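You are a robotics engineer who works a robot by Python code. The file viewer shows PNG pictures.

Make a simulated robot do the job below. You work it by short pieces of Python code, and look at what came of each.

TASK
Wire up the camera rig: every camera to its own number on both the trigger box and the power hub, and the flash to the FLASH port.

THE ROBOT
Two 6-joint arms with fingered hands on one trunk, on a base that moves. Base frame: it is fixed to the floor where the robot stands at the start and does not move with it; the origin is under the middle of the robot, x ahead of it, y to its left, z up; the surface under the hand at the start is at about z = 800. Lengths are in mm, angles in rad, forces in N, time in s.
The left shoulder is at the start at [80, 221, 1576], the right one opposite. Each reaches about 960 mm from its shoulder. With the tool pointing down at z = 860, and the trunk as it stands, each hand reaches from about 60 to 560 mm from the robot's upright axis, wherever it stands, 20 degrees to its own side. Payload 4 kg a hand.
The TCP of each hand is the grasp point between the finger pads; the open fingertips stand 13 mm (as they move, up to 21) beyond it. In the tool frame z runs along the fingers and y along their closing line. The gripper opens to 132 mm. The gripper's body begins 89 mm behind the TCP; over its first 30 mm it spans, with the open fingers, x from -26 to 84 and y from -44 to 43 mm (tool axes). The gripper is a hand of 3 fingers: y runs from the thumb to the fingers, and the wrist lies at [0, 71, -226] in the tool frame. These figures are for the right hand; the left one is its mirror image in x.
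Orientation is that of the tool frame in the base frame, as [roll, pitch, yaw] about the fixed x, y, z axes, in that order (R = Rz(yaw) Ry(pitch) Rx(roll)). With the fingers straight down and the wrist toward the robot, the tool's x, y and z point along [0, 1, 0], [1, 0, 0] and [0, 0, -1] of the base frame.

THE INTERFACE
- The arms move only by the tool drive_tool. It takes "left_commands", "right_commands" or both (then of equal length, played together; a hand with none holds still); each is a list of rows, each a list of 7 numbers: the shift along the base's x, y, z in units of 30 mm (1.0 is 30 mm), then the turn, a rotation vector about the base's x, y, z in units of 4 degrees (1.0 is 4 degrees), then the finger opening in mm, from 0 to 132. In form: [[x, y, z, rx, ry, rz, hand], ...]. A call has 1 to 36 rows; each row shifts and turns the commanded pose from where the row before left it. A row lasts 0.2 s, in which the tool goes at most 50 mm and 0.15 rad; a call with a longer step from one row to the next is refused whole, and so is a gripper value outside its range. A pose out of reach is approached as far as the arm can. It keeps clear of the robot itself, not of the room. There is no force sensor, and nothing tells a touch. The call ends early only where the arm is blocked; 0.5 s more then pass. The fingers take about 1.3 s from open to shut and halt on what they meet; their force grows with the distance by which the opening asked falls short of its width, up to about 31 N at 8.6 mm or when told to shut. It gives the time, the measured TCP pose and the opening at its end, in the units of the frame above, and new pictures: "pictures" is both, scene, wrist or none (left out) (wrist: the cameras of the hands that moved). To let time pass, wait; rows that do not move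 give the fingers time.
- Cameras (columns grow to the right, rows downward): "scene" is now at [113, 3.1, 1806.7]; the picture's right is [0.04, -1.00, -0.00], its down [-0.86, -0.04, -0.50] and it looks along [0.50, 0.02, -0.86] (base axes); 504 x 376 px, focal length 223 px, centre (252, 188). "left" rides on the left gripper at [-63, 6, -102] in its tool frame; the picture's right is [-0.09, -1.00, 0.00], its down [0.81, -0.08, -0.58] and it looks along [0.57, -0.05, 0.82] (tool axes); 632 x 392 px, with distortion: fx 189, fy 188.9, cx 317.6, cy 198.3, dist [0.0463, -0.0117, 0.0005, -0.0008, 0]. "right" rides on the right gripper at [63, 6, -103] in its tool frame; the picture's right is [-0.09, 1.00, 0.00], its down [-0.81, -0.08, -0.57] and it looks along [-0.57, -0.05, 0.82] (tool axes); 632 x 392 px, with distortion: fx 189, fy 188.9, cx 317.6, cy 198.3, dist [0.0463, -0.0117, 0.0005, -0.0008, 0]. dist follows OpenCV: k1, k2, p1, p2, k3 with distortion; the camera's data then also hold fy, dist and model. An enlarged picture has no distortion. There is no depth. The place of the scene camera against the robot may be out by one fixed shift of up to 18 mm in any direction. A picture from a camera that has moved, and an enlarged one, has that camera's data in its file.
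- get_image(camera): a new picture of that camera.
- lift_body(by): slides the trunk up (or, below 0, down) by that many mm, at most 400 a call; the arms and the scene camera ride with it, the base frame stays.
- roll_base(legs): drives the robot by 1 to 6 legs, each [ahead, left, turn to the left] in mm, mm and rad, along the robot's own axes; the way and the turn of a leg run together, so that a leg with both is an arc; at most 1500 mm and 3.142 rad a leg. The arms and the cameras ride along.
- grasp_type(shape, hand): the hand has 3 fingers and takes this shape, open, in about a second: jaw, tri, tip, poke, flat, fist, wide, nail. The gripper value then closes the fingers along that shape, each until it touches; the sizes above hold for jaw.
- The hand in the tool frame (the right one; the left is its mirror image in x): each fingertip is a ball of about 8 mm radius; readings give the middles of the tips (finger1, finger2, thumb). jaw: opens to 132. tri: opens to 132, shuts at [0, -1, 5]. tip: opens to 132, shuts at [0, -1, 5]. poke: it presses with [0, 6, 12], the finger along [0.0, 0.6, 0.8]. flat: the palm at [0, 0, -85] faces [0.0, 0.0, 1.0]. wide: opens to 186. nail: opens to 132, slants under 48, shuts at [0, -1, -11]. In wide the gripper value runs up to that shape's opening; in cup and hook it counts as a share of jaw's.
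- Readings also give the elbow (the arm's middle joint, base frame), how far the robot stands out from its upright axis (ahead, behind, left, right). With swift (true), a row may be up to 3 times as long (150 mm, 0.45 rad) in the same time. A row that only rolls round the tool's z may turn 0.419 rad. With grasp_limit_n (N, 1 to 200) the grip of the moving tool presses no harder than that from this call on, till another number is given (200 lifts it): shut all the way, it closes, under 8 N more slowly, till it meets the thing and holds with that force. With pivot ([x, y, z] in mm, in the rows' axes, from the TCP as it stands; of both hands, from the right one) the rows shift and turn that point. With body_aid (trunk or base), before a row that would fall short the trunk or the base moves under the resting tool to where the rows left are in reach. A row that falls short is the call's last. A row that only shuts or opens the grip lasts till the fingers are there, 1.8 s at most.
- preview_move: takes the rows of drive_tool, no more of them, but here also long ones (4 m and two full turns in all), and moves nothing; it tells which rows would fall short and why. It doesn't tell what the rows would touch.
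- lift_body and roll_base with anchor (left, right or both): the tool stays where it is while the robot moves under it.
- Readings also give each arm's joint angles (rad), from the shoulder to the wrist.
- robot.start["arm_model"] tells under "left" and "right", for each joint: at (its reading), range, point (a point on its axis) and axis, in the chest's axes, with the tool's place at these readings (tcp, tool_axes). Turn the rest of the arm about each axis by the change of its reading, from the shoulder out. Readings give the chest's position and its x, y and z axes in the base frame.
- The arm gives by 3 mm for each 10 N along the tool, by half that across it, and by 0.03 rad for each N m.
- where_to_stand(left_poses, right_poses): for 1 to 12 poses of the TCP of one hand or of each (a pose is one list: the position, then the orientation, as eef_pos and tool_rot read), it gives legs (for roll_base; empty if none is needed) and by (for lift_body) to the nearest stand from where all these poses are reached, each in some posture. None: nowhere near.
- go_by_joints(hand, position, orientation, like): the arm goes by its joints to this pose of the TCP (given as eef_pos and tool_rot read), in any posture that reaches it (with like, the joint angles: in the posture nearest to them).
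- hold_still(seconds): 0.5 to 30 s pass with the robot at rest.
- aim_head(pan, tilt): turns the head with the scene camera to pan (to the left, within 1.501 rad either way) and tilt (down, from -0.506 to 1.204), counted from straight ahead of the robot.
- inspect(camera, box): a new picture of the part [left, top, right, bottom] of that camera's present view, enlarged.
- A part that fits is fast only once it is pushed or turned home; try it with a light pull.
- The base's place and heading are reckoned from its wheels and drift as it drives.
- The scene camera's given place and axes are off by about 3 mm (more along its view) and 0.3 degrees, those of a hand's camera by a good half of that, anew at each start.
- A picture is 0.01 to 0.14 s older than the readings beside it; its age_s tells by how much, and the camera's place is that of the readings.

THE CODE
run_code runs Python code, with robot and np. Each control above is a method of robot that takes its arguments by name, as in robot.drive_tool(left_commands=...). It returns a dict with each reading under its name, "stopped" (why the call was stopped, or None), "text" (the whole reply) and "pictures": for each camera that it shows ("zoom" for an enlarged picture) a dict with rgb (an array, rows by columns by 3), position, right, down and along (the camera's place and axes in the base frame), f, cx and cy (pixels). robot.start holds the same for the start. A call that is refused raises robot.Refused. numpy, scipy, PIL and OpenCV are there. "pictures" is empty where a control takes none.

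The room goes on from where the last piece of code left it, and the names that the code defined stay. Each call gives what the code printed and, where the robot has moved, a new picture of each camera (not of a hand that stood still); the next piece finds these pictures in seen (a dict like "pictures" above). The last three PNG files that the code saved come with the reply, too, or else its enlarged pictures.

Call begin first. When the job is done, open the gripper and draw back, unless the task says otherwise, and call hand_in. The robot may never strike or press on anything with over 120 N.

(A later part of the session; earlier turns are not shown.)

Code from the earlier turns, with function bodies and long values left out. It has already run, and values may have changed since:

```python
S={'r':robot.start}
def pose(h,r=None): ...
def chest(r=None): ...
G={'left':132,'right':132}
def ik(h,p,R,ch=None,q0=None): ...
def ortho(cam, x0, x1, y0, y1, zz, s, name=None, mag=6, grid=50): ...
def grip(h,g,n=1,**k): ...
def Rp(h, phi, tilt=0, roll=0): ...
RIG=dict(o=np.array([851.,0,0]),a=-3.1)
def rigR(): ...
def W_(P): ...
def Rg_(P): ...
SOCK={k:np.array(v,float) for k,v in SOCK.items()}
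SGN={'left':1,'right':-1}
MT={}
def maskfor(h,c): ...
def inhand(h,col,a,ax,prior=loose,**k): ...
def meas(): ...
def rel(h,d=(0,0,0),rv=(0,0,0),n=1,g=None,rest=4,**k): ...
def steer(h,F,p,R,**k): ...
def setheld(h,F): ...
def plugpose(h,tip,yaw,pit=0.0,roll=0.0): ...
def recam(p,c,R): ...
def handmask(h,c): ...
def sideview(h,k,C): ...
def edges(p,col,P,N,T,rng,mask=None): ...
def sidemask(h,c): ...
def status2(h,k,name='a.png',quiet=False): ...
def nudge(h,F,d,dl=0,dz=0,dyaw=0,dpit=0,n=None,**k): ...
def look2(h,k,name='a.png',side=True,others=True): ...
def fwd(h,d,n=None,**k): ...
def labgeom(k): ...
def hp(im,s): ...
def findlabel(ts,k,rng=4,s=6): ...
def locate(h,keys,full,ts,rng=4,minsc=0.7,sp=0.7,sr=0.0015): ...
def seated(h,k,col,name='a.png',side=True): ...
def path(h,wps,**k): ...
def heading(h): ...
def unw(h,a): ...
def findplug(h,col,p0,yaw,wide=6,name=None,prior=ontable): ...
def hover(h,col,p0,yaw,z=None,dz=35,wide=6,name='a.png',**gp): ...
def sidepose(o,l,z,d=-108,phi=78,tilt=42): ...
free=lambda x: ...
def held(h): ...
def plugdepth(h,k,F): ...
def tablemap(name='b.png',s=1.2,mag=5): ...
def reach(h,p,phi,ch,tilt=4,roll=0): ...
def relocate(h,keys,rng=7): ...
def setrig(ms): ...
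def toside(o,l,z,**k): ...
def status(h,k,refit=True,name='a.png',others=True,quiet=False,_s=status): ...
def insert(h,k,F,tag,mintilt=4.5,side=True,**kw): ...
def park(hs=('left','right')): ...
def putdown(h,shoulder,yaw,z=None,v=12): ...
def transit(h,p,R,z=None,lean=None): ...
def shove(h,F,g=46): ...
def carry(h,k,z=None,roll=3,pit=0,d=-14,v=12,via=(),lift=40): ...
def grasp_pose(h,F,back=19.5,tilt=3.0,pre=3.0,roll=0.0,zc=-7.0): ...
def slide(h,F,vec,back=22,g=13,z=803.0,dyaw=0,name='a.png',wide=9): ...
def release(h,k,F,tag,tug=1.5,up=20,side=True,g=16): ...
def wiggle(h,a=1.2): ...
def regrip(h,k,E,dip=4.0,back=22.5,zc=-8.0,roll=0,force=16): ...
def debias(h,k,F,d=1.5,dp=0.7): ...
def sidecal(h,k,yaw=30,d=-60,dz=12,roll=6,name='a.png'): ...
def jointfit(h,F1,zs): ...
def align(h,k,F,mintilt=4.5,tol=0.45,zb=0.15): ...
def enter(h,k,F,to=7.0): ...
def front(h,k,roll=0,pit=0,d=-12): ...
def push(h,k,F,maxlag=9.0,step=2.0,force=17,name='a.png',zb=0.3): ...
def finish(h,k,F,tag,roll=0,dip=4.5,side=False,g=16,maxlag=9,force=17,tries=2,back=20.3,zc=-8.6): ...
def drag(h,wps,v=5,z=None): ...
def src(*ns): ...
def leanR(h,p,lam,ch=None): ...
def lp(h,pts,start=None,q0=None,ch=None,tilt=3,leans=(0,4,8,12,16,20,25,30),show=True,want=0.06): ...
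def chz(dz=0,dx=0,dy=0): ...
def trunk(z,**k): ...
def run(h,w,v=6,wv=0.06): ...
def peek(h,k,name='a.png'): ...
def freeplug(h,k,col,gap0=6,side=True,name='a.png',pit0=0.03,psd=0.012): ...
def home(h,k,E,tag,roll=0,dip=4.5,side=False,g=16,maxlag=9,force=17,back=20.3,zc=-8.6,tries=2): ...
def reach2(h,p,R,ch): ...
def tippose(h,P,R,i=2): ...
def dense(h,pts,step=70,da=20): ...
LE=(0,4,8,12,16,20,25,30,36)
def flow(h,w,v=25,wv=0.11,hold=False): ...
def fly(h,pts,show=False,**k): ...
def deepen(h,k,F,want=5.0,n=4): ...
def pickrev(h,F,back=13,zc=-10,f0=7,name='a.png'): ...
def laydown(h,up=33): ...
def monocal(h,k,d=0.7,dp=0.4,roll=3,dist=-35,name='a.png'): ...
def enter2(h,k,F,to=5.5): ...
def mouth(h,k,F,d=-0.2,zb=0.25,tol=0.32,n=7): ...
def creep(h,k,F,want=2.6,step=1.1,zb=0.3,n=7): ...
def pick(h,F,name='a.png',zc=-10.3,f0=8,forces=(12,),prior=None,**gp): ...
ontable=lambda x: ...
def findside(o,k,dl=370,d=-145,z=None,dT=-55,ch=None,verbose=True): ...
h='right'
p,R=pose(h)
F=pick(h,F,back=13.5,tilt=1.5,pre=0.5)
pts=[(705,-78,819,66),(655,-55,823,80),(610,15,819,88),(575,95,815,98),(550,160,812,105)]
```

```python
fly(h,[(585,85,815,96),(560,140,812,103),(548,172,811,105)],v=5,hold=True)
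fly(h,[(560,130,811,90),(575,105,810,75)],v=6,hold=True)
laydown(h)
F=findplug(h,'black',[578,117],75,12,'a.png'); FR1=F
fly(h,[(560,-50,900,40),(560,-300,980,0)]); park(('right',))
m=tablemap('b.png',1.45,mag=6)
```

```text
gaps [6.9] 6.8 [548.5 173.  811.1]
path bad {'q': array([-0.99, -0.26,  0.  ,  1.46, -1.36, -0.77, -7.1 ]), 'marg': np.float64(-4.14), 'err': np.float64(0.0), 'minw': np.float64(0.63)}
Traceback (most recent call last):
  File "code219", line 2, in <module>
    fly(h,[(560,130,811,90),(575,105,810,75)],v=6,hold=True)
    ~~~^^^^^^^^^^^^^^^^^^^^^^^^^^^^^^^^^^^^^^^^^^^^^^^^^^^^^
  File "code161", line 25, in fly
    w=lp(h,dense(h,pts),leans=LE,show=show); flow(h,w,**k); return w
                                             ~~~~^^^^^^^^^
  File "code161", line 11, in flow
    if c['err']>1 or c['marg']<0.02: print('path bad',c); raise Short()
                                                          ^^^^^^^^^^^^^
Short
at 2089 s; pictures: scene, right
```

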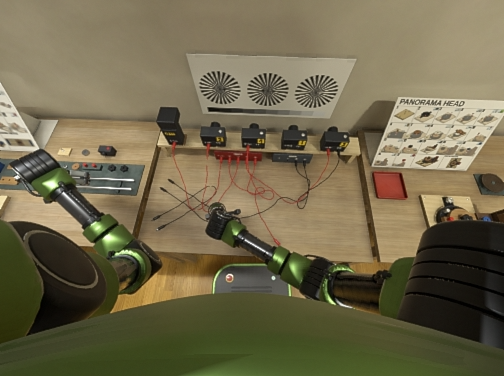

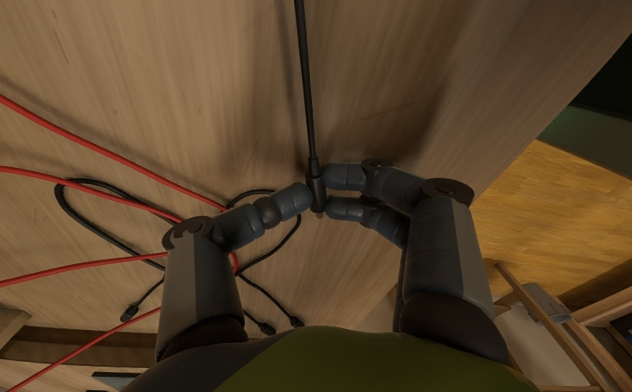

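```python
def heading(h):
    v=pose(h)[1][:,0]*SGN[h]; a=np.degrees(np.arctan2(v[1],v[0])); q=S['r'][h+'_joint angles']; e=SGN[h]*np.degrees(q[0]+q[6]+1.57)
    return a+360*np.round((e-a)/360)
print(heading(h),heading('left'))
fly(h,[(556,148,810,95)],v=6,hold=True)
laydown(h)
F=findplug(h,'black',[555,160],95,12,'a.png'); FR1=F
fly(h,[(560,-50,900,40),(560,-300,980,0)]); park(('right',))
m=tablemap('b.png',1.45,mag=6)
```

```text
104.99982461737524 -0.057295779513082325
gaps [6.8] 6.8 [555.8 148.1 810.8]
black shoulder [556.23 160.62 805.79] yaw 95.2 pit -0.0 n 199/216 sd [0.02 0.04 0.04] {0: (48, -0.02), 1: (50, -0.02), 2: (56, -0.05), 3: (1, -0.28), 4: (2, -0.22), 5: (18, 0.07), 6: (24, 0.1)}
at 2107 s; pictures: scene, right, a.png, b.png
```

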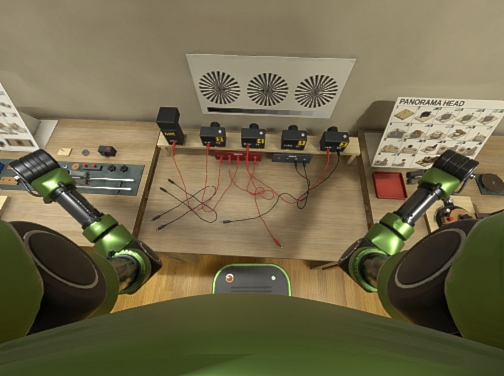

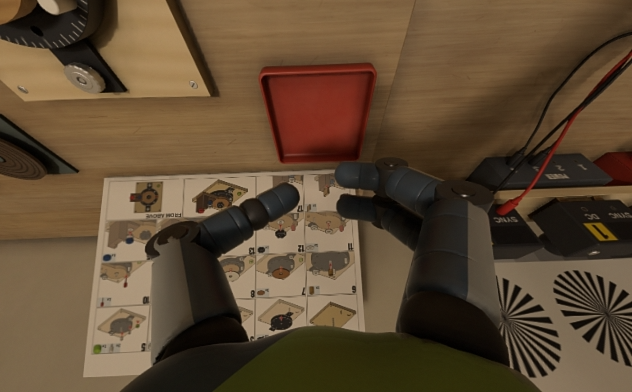

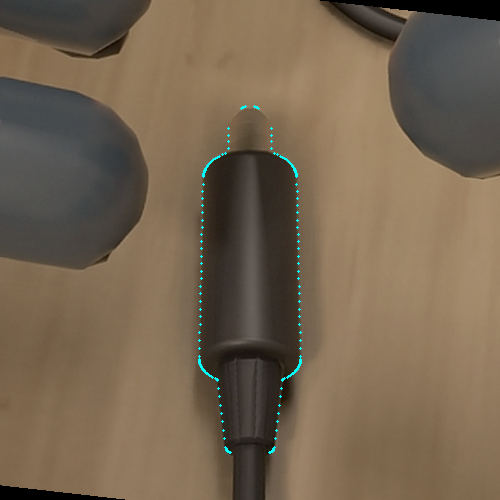

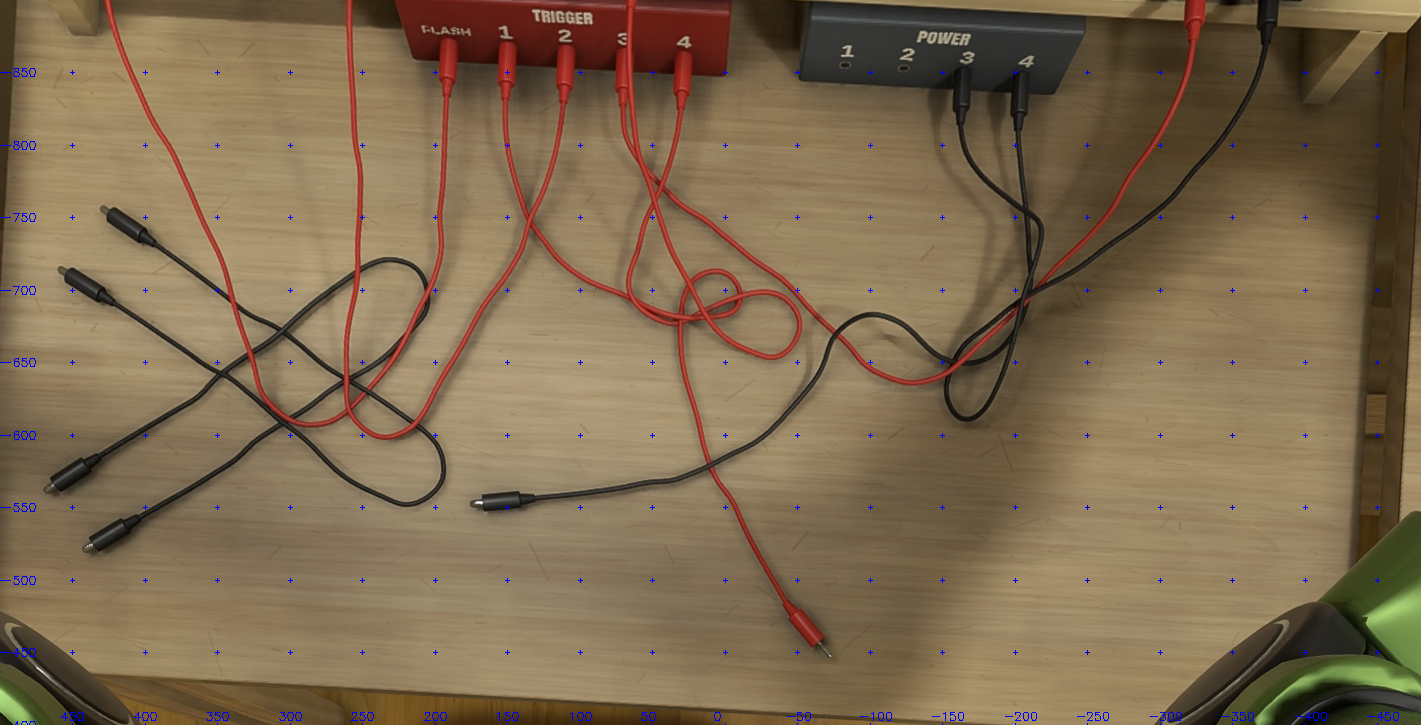

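```python
def findside(o,k,dl=370,d=-145,z=None,dT=-55,ch=None,verbose=True):
    """hand pose that puts camera o beside socket k with the spot before it in a clear part of the picture"""
    sg=SGN[o]; T=W_(SOCK[k]+[dT,0,8]); z=z or (1000 if SOCK[k][2]>900 else 945); best=None
    C=W_([d,SOCK[k][1]+sg*dl,z]); q0=np.array([0.,0.05,0,1.55,0.55,-0.75,-2.4])
    for phi in range(30,100,6):
        for tilt in (25,33,42,50,58,66,74):
          for roll in (-30,-15,0,15):
            R=Rp(o,-sg*phi+RIG['a'],tilt,-sg*roll); p=C-R@MT[o][0]; Rc=R@MT[o][1]; v=Rc.T@(T-C)
            u=189*v[0]/v[2]; w=198+189*v[1]/v[2]
            if not((abs(u)<28 and 120<w<270) or (abs(u)<150 and 45<w<132)): continue
            pts=np.array([[x,y,zz] for x in(-28,28) for y,zz in((-65,-10),(65,-10),(-80,-60),(80,-60),(-45,-138),(45,-138),(0,0))]); P=np.array([Rg_(p+R@a) for a in pts])
            if P[:,0].max()>-45 or P[:,2].min()<(935 if SOCK[k][2]>900 else 880): continue
            q,e,m=ik(o,p,R,ch,q0)
            if e>1 or abs(q[5])<0.35 or q[3]<0.4: continue
            sc=min(m,0.15)-0.0003*abs(u)-0.0002*abs(w-190)-0.001*abs(roll)
            if best is None or sc>best[0]: best=(sc,p,R,phi,tilt,roll,round(m,2),round(u),round(w),q)
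    if verbose: print(o,k,best and (best[1],best[3:]))
    return best and best[1:3]
for o,kk in (('right','4D'),('left','4D'),('right','2D'),('left','P2'),('left','P1'),('left','1S')):
    for dl in (340,): findside(o,kk,dl)
cp,cR=chest()
for cz in (1430,1460,1490): print(cz,[reach2(hh,W_(SOCK['4D']+[-20,0,-7]),Rp(hh,-10 if hh=='left' else 3,2,0 if hh=='left' else 14),(np.array([cp[0],cp[1],cz]),cR)) for hh in ('left','right')])
```

```text
right 4D (array([ 711.66, -200.11, 1016.52]), (72, 66, 15, np.float64(-0.15), -37, 128, array([ 0.57,  0.08,  0.  ,  1.56,  1.16, -1.34, -3.15])))
left 4D (array([ 739.58,  237.3 , 1016.28]), (72, 66, 15, np.float64(-0.16), 36, 128, array([ 0.43,  0.14,  0.  ,  1.49,  1.16, -1.31, -3.16])))
right 2D (array([723.8 , -34.7 , 964.31]), (84, 42, 0, np.float64(0.16), -18, 207, array([-0.01, -0.08,  0.  ,  1.8 ,  0.53, -0.89, -2.85])))
left P2 (array([732.44, 103.58, 909.81]), (84, 42, 0, np.float64(-0.07), 19, 183, array([-0.04, -0.01,  0.  ,  1.56,  0.69, -0.81, -3.07])))
left P1 (array([733.57, 138.36, 944.52]), (72, 58, 15, np.float64(-0.13), 36, 130, array([ 0.16,  0.06,  0.  ,  1.46,  1.01, -1.03, -3.13])))
left 1S (array([733.21, 115.55, 964.81]), (84, 42, 0, np.float64(0.03), 18, 207, array([-0.  , -0.02,  0.  ,  1.73,  0.63, -0.95, -2.98])))
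1430 [' 0.23', ' 0.20']
1460 [' 0.31', ' 0.28']
1490 [' 0.32', ' 0.36']
at 2107 s; pictures: none, as the robot has not moved
```

```python
def findside(o,k,dl=370,d=-150,z=None,dT=-55,ch=None,verbose=True,zmin=None):
    """hand pose (opened to 115) that puts camera o beside socket k with the spot before it in a clear part of the picture"""
    sg=SGN[o]; T=W_(SOCK[k]+[dT,0,8]); T2=W_(SOCK[k]); z=z or (1000 if SOCK[k][2]>900 else 945); best=None
    C=W_([d,SOCK[k][1]+sg*dl,z]); q0=np.array([0.,0.05,0,1.55,0.55,-0.75,-2.4])
    for phi in range(40,100,4):
        for tilt in (25,30,35,40,45,52,60):
            R=Rp(o,-sg*phi+RIG['a'],tilt); p=C-R@MT[o][0]; Rc=R@MT[o][1]; v=Rc.T@(T-C)
            u=189*v[0]/v[2]; w=198+189*v[1]/v[2]
            if not(abs(u)<68 and 100<w<260): continue
            pts=np.array([[x,y,zz] for x in(-22,22) for y,zz in((-76,8),(76,8),(-86,-50),(86,-50),(-45,-138),(45,-138))]); P=np.array([Rg_(p+R@a) for a in pts])
            if P[:,0].max()>-38 or P[:,2].min()<(zmin or (935 if SOCK[k][2]>900 else 875)): continue
            q,e,m=ik(o,p,R,ch,q0)
            if e>1 or abs(q[5])<0.35 or q[3]<0.4: continue
            sc=min(m,0.12)-0.0005*abs(u)-0.0002*abs(w-190)
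            if best is None or sc>best[0]: best=(sc,p,R,phi,tilt,round(m,2),round(u),round(w),round(P[:,0].max()),round(P[:,2].min()))
    if verbose: print(o,k,d,best and (best[1],best[3:]))
    return best and best[1:3]
for o,kk in (('right','4D'),('left','4D'),('right','2D'),('left','P2'),('left','P1'),('left','1S')):
    for d in (-160,-180): findside(o,kk,330,d)
```

```text
right 4D -160 (array([ 721.66, -202.51,  960.19]), (72, 40, np.float64(-0.05), 12, 211, -39, 940))
right 4D -180 (array([ 724.53, -211.25,  970.58]), (60, 45, np.float64(0.15), 40, 192, -38, 950))
left 4D -160 (array([749.43, 238.25, 960.74]), (72, 40, np.float64(-0.03), -13, 211, -40, 941))
left 4D -180 (array([744.57, 245.38, 960.74]), (64, 40, np.float64(0.13), -29, 211, -46, 941))
right 2D -160 (array([725.9 , -26.88, 970.58]), (76, 45, np.float64(0.37), -2, 196, -46, 950))
right 2D -180 (array([713.72, -28.81, 970.58]), (72, 45, np.float64(0.49), 1, 196, -58, 950))
left P2 -160 (array([732.75,  98.42, 905.74]), (76, 40, np.float64(0.2), 2, 188, -47, 886))
left P2 -180 (array([720.61, 101.82, 905.74]), (72, 40, np.float64(0.32), -1, 189, -60, 886))
left P1 -160 (array([743.14, 140.45, 905.74]), (72, 40, np.float64(0.16), -11, 187, -40, 886))
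left P1 -180 (array([723.18, 141.74, 905.74]), (72, 40, np.float64(0.15), -1, 189, -60, 886))
left 1S -160 (array([734.05, 107.51, 970.99]), (76, 45, np.float64(0.21), 2, 196, -47, 950))
left 1S -180 (array([722.1 , 110.96, 970.99]), (72, 45, np.float64(0.31), -1, 196, -59, 950))
at 2107 s; pictures: none, as the robot has not moved
```

```python
h='left'; k='4D'; G[h]=22; trunk(1545)
fly(h,[(600,350,950,45),(557,146,835,95)],show=True)
F=findplug(h,'black',[556,161],95,9,'b.png')
F=pick(h,F,back=15.7,tilt=1.5,pre=1)
```

```text
chest [204.8, 47.4, 1546.6]
lean/marg/elbow 0/0.45/e1.8 0/0.33/e1.8 0/0.20/e1.8 4/0.11/e1.8 12/0.09/e1.9 16/0.06/e1.8 20/0.11/e1.8 16/0.12/e1.7 8/0.11/e1.5
black shoulder [554.95 162.31 805.78] yaw 95.1 pit -0.0 n 141/224 sd [0.02 0.05 0.04] {0: (48, -0.04), 1: (52, -0.03), 2: (10, -0.21), 3: (7, -0.06), 4: (0, -0.23), 5: (8, -0.01), 6: (16, -0.16)}
above [16.34 -0.74 -0.85] [554.62 162.79 805.78] 149
down [15.98  0.08 -7.31] 137 zmid -7.7
gaps [9.4, 9.1, 8.2]
  in tool [18.01 -1.62 -6.31] yaw -5.4 dip -1.1 tip [26.97 -2.46 -6.49] n 101 | world [554.06 164.61 813.87] 99.8 2.4
  zmid -6.0
at 2125 s; pictures: scene, right, left, b.png, a.png
```

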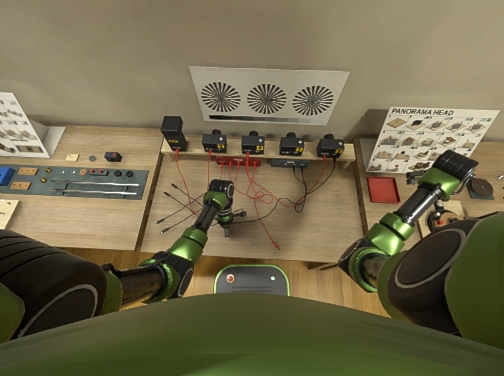

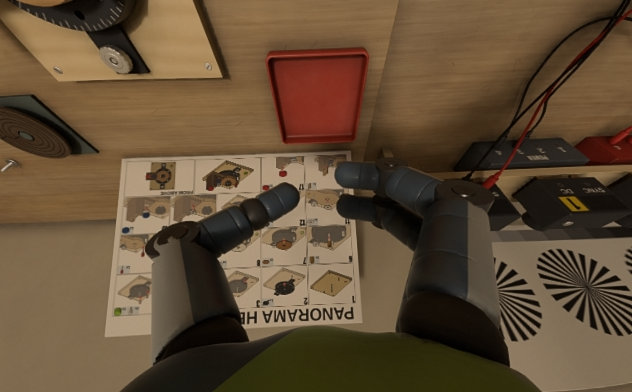

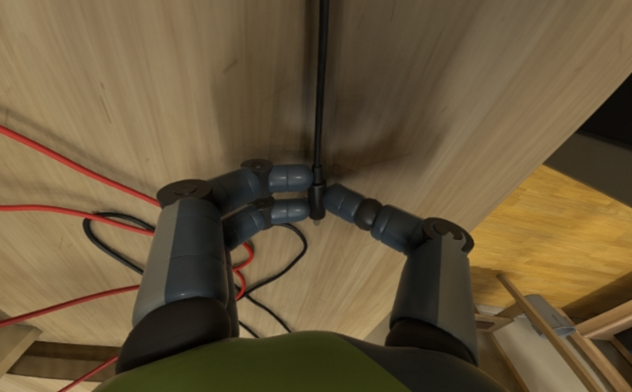

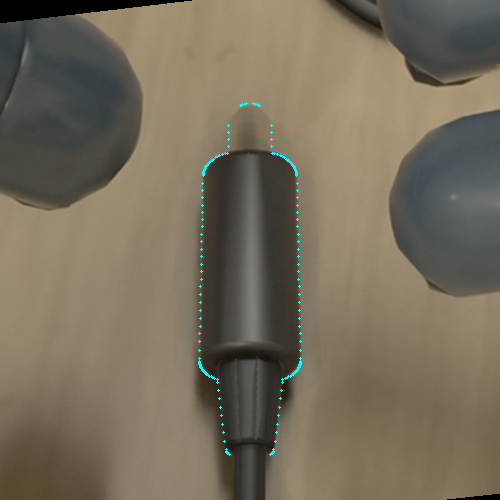

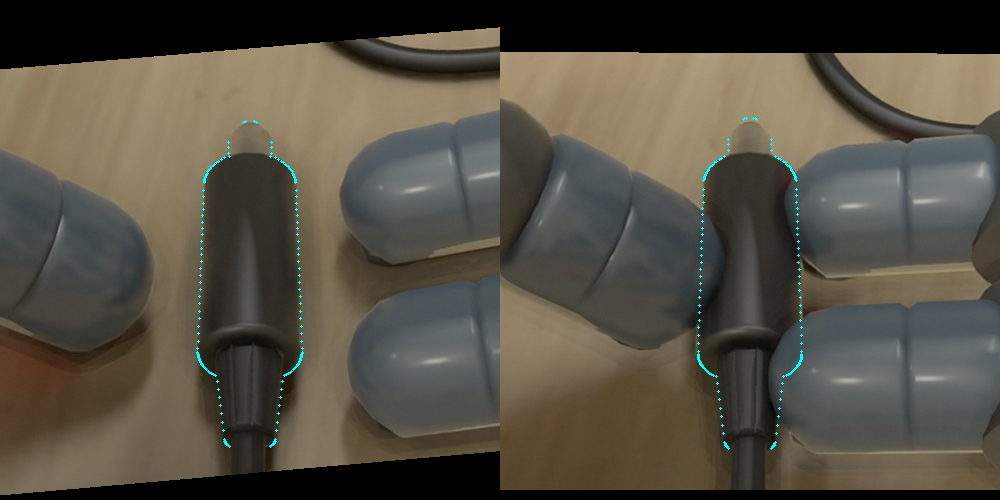

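```python
def goside(o,k,dl=330,d=-180,g=115,**kw):
    r=findside(o,k,dl,d,**kw); p,R=r; p0,R0=pose(o)
    if Rg_(p0)[0]>-112 : path(o,[(W_([-115,*Rg_(p0)[1:]]),R0)])
    G[o]=min(G[o],60); w=transit(o,p+rigR()@[-25,0,0],R,z=max(p0[2],p[2]+(60 if SOCK[k][2]<900 else 20))); path(o,w); grip(o,g,4); path(o,[(p,R)]); rel(o)
fly(h,[(585,95,835,75),(625,40,865,48),(685,5,900,20),(745,0,925,-6)],v=8,wv=0.06,hold=True,show=True)
trunk(1480,anchor='left')
goside('right',k)
F=sidecal(h,k,yaw=22,d=-55,dz=10,roll=3); print(S['r'][h+'_finger_gap'])
```

```text
lean/marg/elbow 8/0.09/e1.3 12/0.10/e1.3 12/0.09/e1.3 12/0.10/e1.2 0/0.06/e0.9 0/0.14/e0.9 0/0.24/e0.9
gaps [8.1, 8.1] 8.1 [746.3  -0.4 926.1]
chest [206.8, 44.3, 1482.8]
right 4D -180 (array([ 716.12, -209.07,  960.19]), (64, 40, np.float64(0.13), 28, 210, -45, 940))
  in tool [17.1  -1.81 -7.06] yaw -5.7 dip -0.3 tip [26.06 -2.71 -7.11] n 105 | world [789.64   3.19 938.19] -25.2 -0.7
  depth corr [ 1.52  1.61 -0.06]
4D tip(d,l,z) [-53.48 -13.94  10.4 ] yaw -21.5 pit -0.2 n 105 side 45 | mono [-54.39 -13.52  11.52] -0.7 | slip [ 1.01 -0.12  1.18] rings 4D 4d t3 t2 t1 9
hold [18.12 -1.93 -5.88] dip -0.8
7.1
at 2150 s; pictures: scene, right, left, a.png
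```

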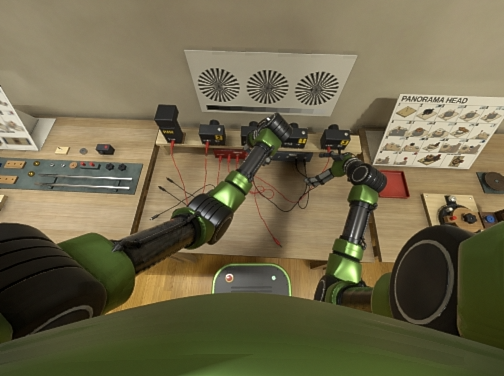

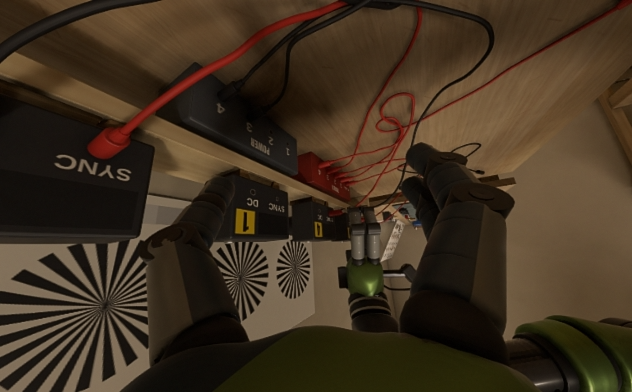

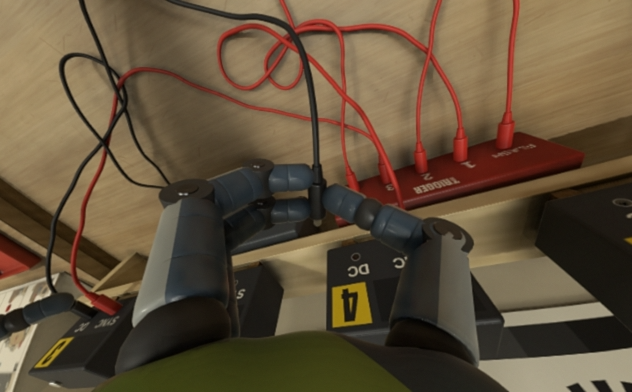

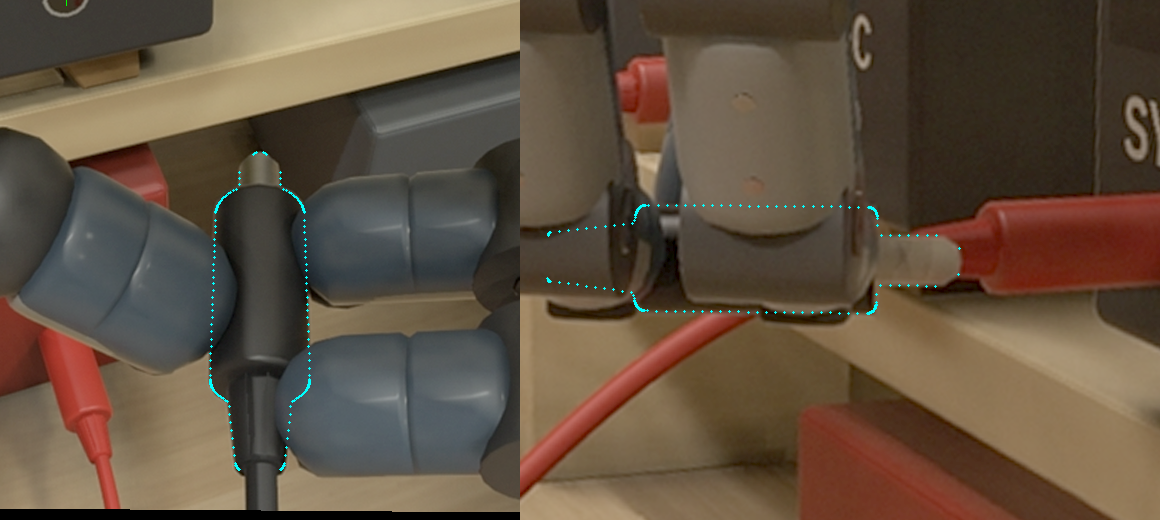

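```python
F=front(h,k); F=align(h,k,F,mintilt=-0.5); grip(h,0,2,grasp_limit_n=14); F=mouth(h,k,F,n=5); F=creep(h,k,F)
```

```text
4D [-11.34   0.29  -0.69] y-0.3 p0.0 8
dip -0.8, plug pitch 0.3
4D [-2.24 -0.7   0.26] y0.1 p0.1 11
4D [-1.1  -0.06 -0.25] y0.2 p-0.0 9
4D [-1.38 -0.11 -0.11] y0.1 p0.1 11
4D [ 0.27 -0.12  0.63] y0.2 p-0.0 9
4D [-0.38 -0.42 -0.51] y0.2 p-0.1 7
4D [ 0.04  0.3  -0.32] y0.2 p-0.0 9
4D [-0.62  0.08  0.48] y0.2 p-0.1 9
hand [-0.62  0.08  0.48] plug depth -0.4 yaw 0.3 pit -0.0 n 91 grip 6.7
hand [ 0.5  -0.07  0.42] plug depth 0.6 yaw 0.6 pit 0.1 n 95 grip 6.5
hand [ 1.49 -0.18  0.16] plug depth 1.6 yaw 1.0 pit 0.9 n 94 grip 6.0
hand [1.96 0.04 0.09] plug depth 2.0 yaw 0.2 pit 1.0 n 86 grip 5.4
hand [2.57 0.32 0.44] plug depth 2.6 yaw -0.2 pit 0.2 n 82 grip 5.4
hand [ 3.5  -0.12  0.02] plug depth 3.3 yaw 0.6 pit 0.9 n 82 grip 5.8
at 2167 s; pictures: scene, left, a.png
```

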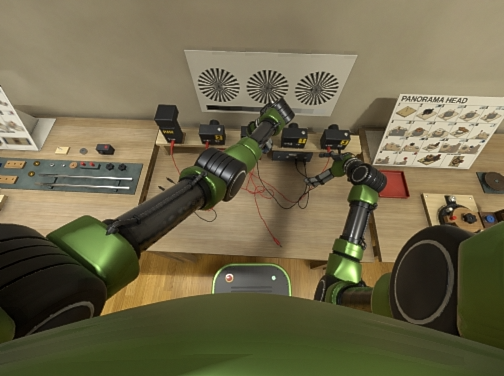

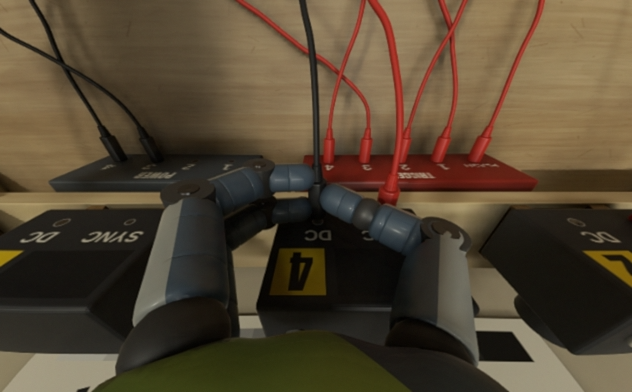

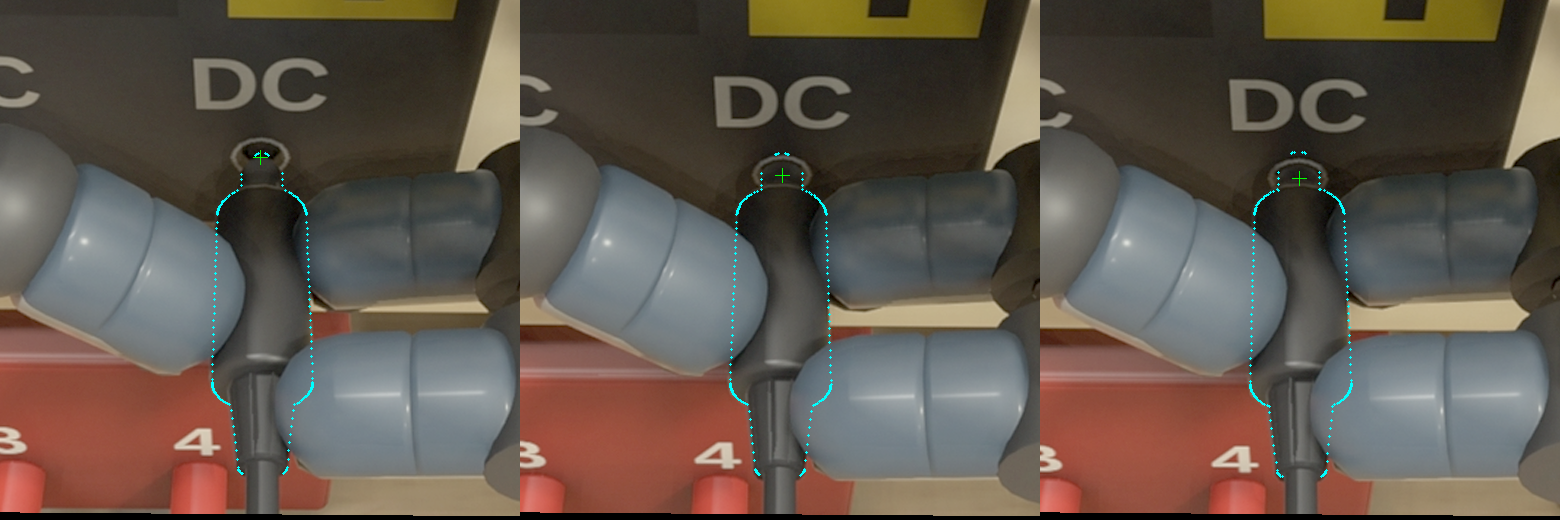

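```python
F=deepen(h,k,F,5.0,n=3); E=finish(h,k,F,'R1',dip=3,side=True)
```

```text
hand [ 4.41 -0.19  1.12] plug depth 4.5 yaw 0.5 pit 0.6 n 92 grip 5.9
hand [ 4.83 -0.05  0.44] plug depth 4.6 yaw 0.3 pit 0.8 n 88 grip 5.9
hand [ 5.31 -0.2   0.8 ] plug depth 5.2 yaw 0.5 pit 0.7 n 91 grip 5.9
plug [-4.09  0.04  0.11] yaw -0.6 pit 1.2 n 206
hold [20.41 -0.87 -7.21] gap 6.8
4D [ 4.86  0.19 -0.05] y-0.1 p0.1 7
cmd 6.9 hand [5.04 0.14 0.01] gap 3.6 yaw 0.2 n 82 grip 6.3
cmd 8.9 hand [5.45 0.13 0.02] gap 3.6 yaw 0.0 n 79 grip 6.3
cmd 10.9 hand [6.34 0.25 0.04] gap 3.0 yaw -0.2 n 76 grip 6.3
cmd 12.9 hand [ 9.67 -0.11 -0.09] gap -0.5 yaw 0.3 n 71 grip 6.2
home
after light pull, hand [8.91 0.5  1.02]
4D shoulder [ 0.67 -0.07  0.05] yaw -0.5 pit -0.2 n 134 4d t4 t3
at 2193 s; pictures: scene, left, a.png
```

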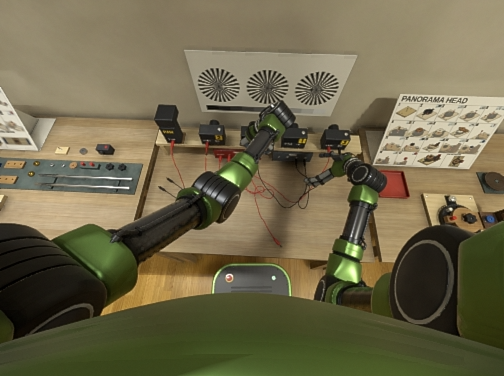

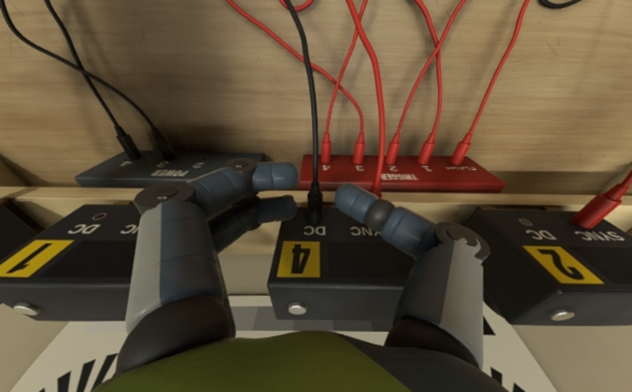

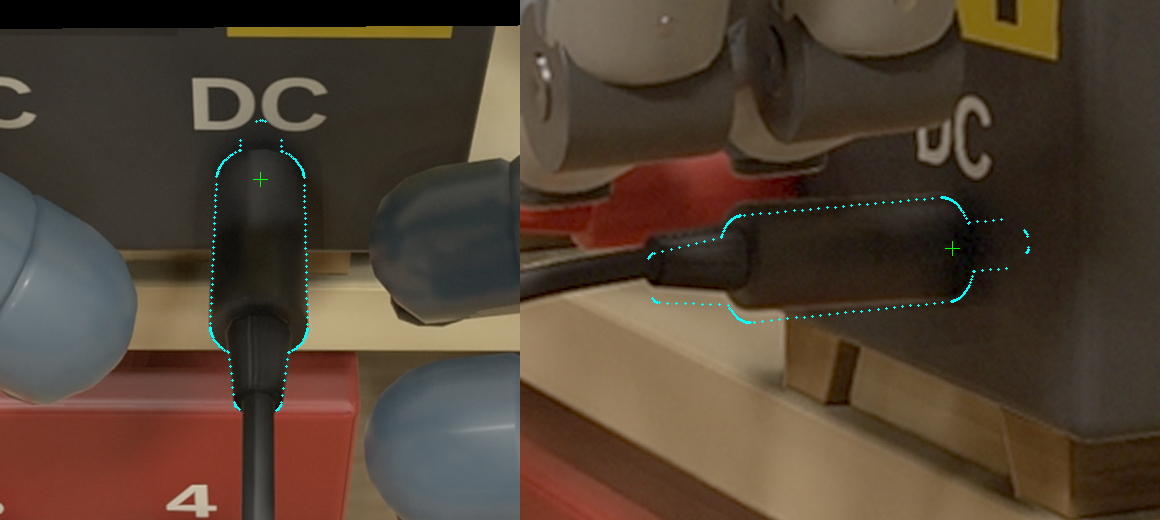

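```python
p,R=pose('right'); path('right',[(p+[-25,0,15],R)]); grip('right',22,5)
park()
m=tablemap('b.png',1.45,mag=6)
```

```text
at 2211 s; pictures: scene, right, left, b.png
```

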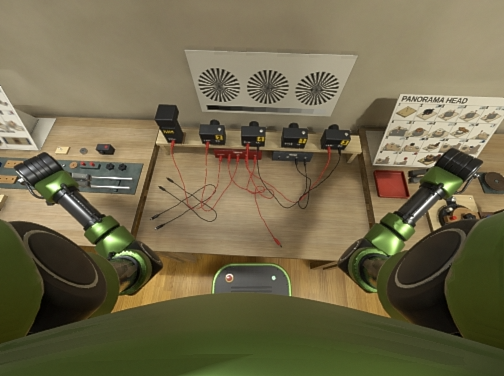

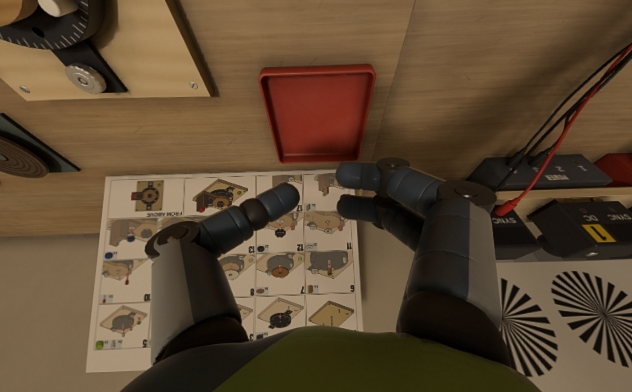

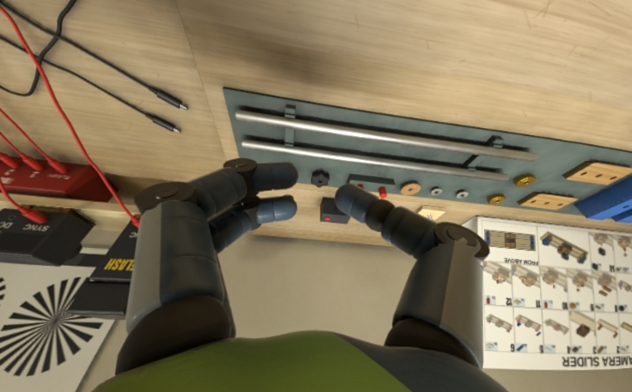

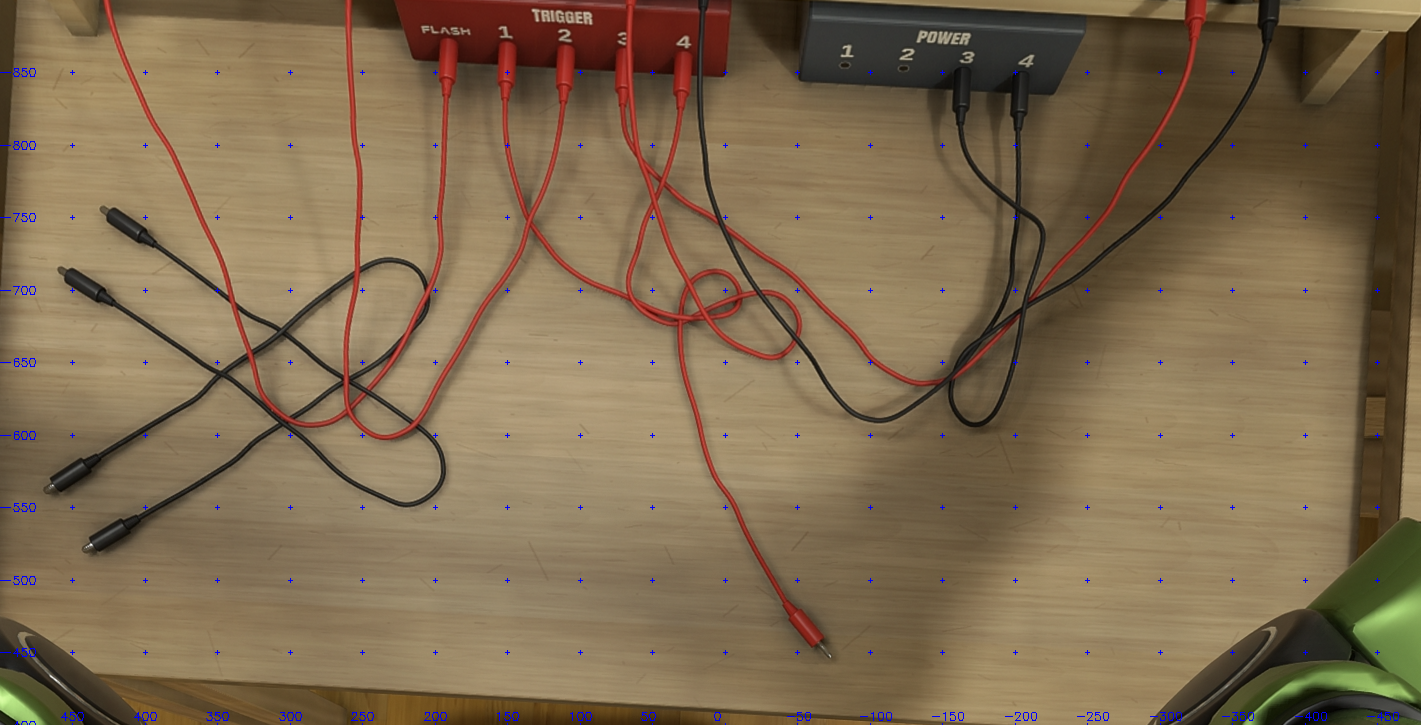

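```python
h='left'; G[h]=20; trunk(1530)
fly(h,[(680,480,900,45),(700,440,835,55)],show=True)
F=findplug(h,'black',[708,450],55,9,'b.png')
F=pick(h,F,back=13.5,tilt=1.5,pre=0.5)
pts=[(660,440,825,90),(590,400,828,135),(520,320,825,175),(485,220,820,210),(495,110,812,230)]
w=lp(h,dense(h,pts),leans=LE)
```

```text
chest [206.3, 48.1, 1525.8]
lean/marg/elbow 0/0.50/e1.6 0/0.40/e1.6 0/0.30/e1.5 0/0.21/e1.3 0/0.22/e1.2 0/0.26/e1.0
black shoulder [714.61 449.67 805.78] yaw 57.2 pit -0.0 n 165/212 sd [0.04 0.04 0.04] {0: (38, -0.01), 1: (38, -0.15), 2: (49, -0.07), 3: (7, -0.05), 5: (11, -0.09), 6: (22, -0.01)}
above [13.19 -1.65 -2.52] [714.42 448.4  805.77] 173
down [13.36 -0.21 -6.56] 182 zmid -6.9
gaps [9.4, 8.6, 6.9]
  in tool [14.68 -0.42 -5.56] yaw -0.4 dip -6.1 tip [23.63 -0.49 -6.52] n 120 | world [714.8  449.84 813.74] 57.1 7.4
  zmid -4.0
lean/marg/elbow 0/0.22/e0.8 0/0.09/e0.9 8/0.09/e1.2 12/0.11/e1.4 8/0.06/e1.4 4/0.10/e1.5 0/0.17/e1.6 0/0.34/e1.7 0/0.65/e1.8 0/0.67/e1.8 0/0.13/e1.7
at 2227 s; pictures: scene, right, left, b.png, a.png
```

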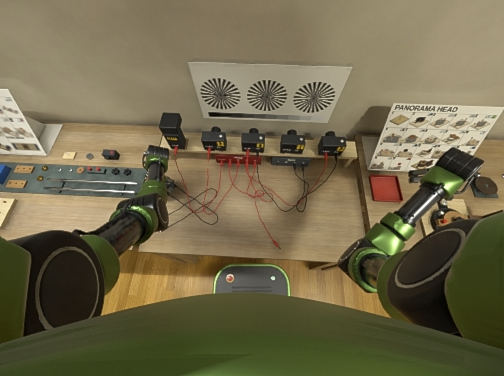

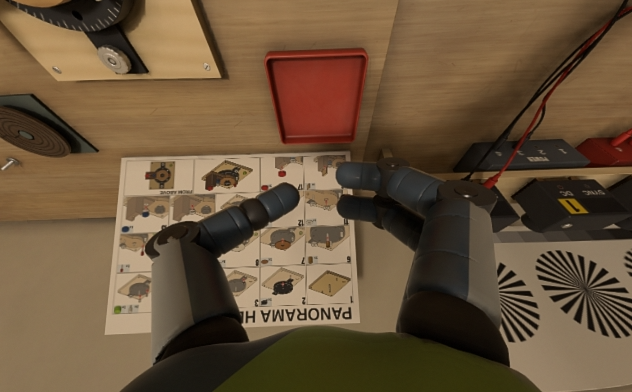

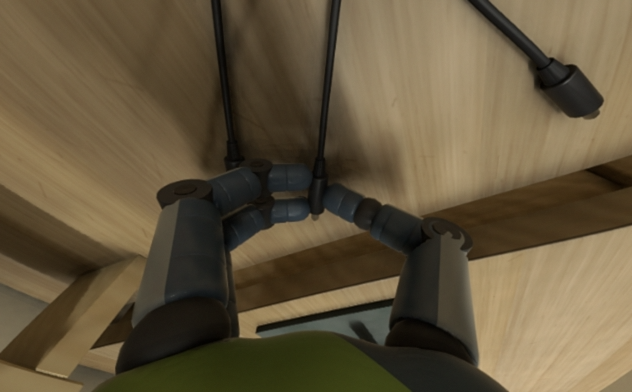

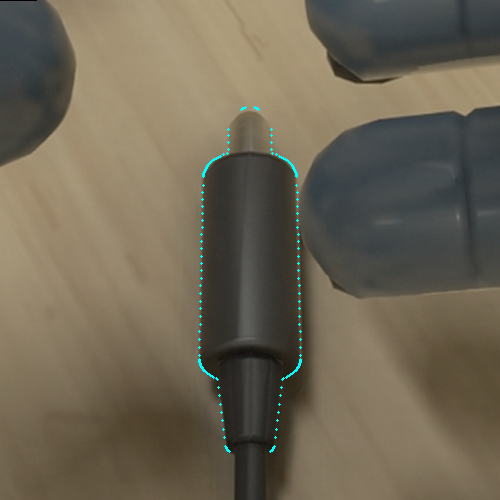

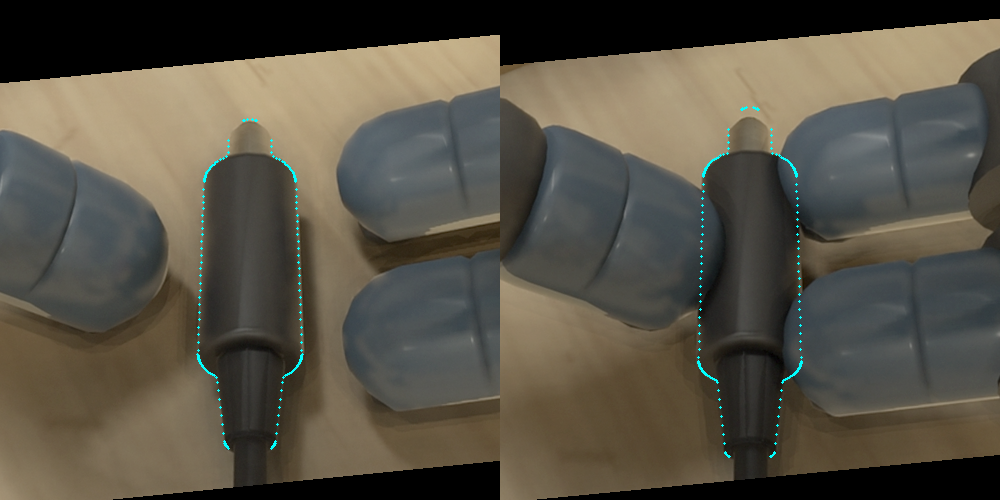

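```python
flow(h,w,v=8,wv=0.08,hold=True)
m=ortho('scene',420,880,-100,500,804,2.0,'b.png',mag=5)
```

```text
gaps [6.8, 6.9] 6.9 [495.4 110.5 813.4]
at 2244 s; pictures: scene, left, b.png
```

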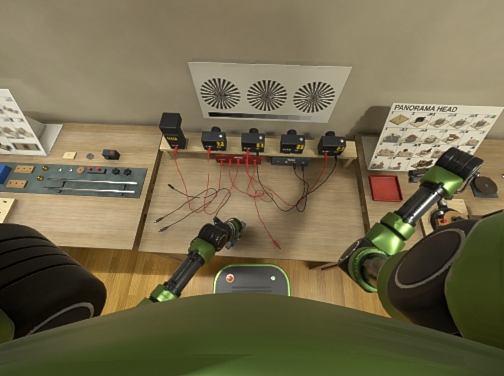

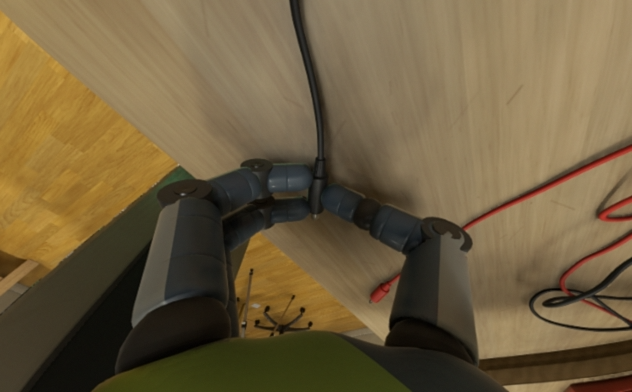

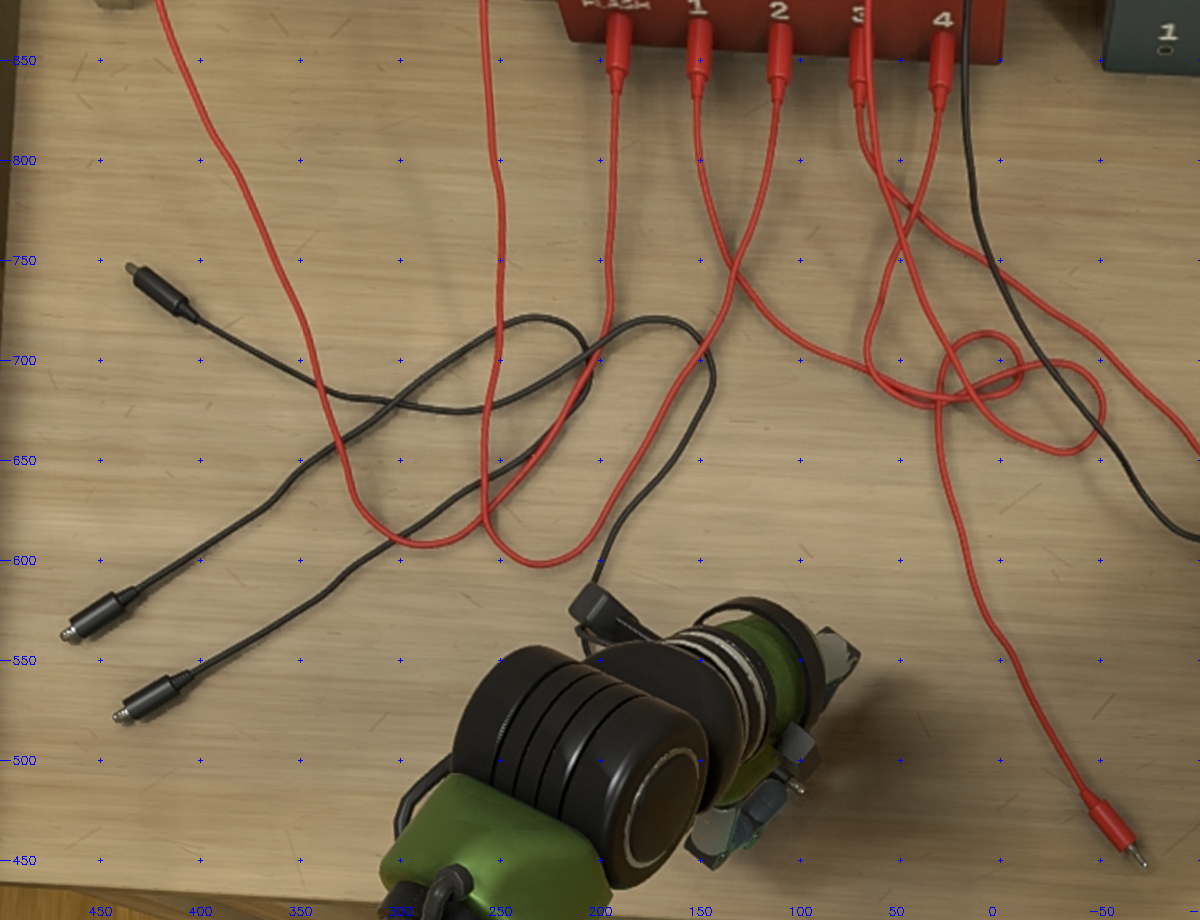

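```python
pts=[(510,40,817,222),(522,-40,817,210),(530,-130,811,203)]
for dz in (0,-40): lp(h,dense(h,pts),leans=LE,ch=chz(dz))
trunk(1490,anchor='left')
fly(h,pts,v=6,hold=True)
laydown(h)
F=findplug(h,'black',[518,-136],205,12,'a.png'); FL=F
fly(h,[(520,0,900,170),(560,250,960,90),(620,450,1000,20)]); park(('left',))
m=ortho('scene',420,880,-200,500,804,1.8,'b.png',mag=5)
```

```text
lean/marg/elbow 0/0.08/e1.7 0/0.07/e1.6 0/0.12/e1.6 0/0.19/e1.5 0/0.20/e1.3 0/0.23/e1.2
lean/marg/elbow 4/0.08/e1.8 4/0.07/e1.8 0/0.09/e1.7 0/0.15/e1.6 0/0.15/e1.5 0/0.18/e1.4
chest [203.4, 46.6, 1491.5]
gaps [7.3, 7.3] 7.3 [ 529.6 -129.   810.1]
black shoulder [ 521.04 -125.81  805.8 ] yaw 212.3 pit -0.0 n 61/230 sd [0.17 0.26 0.04] {0: (2, 0.03), 2: (57, 0.01), 5: (2, 0.08)}
at 2278 s; pictures: scene, right, left, a.png, b.png
```

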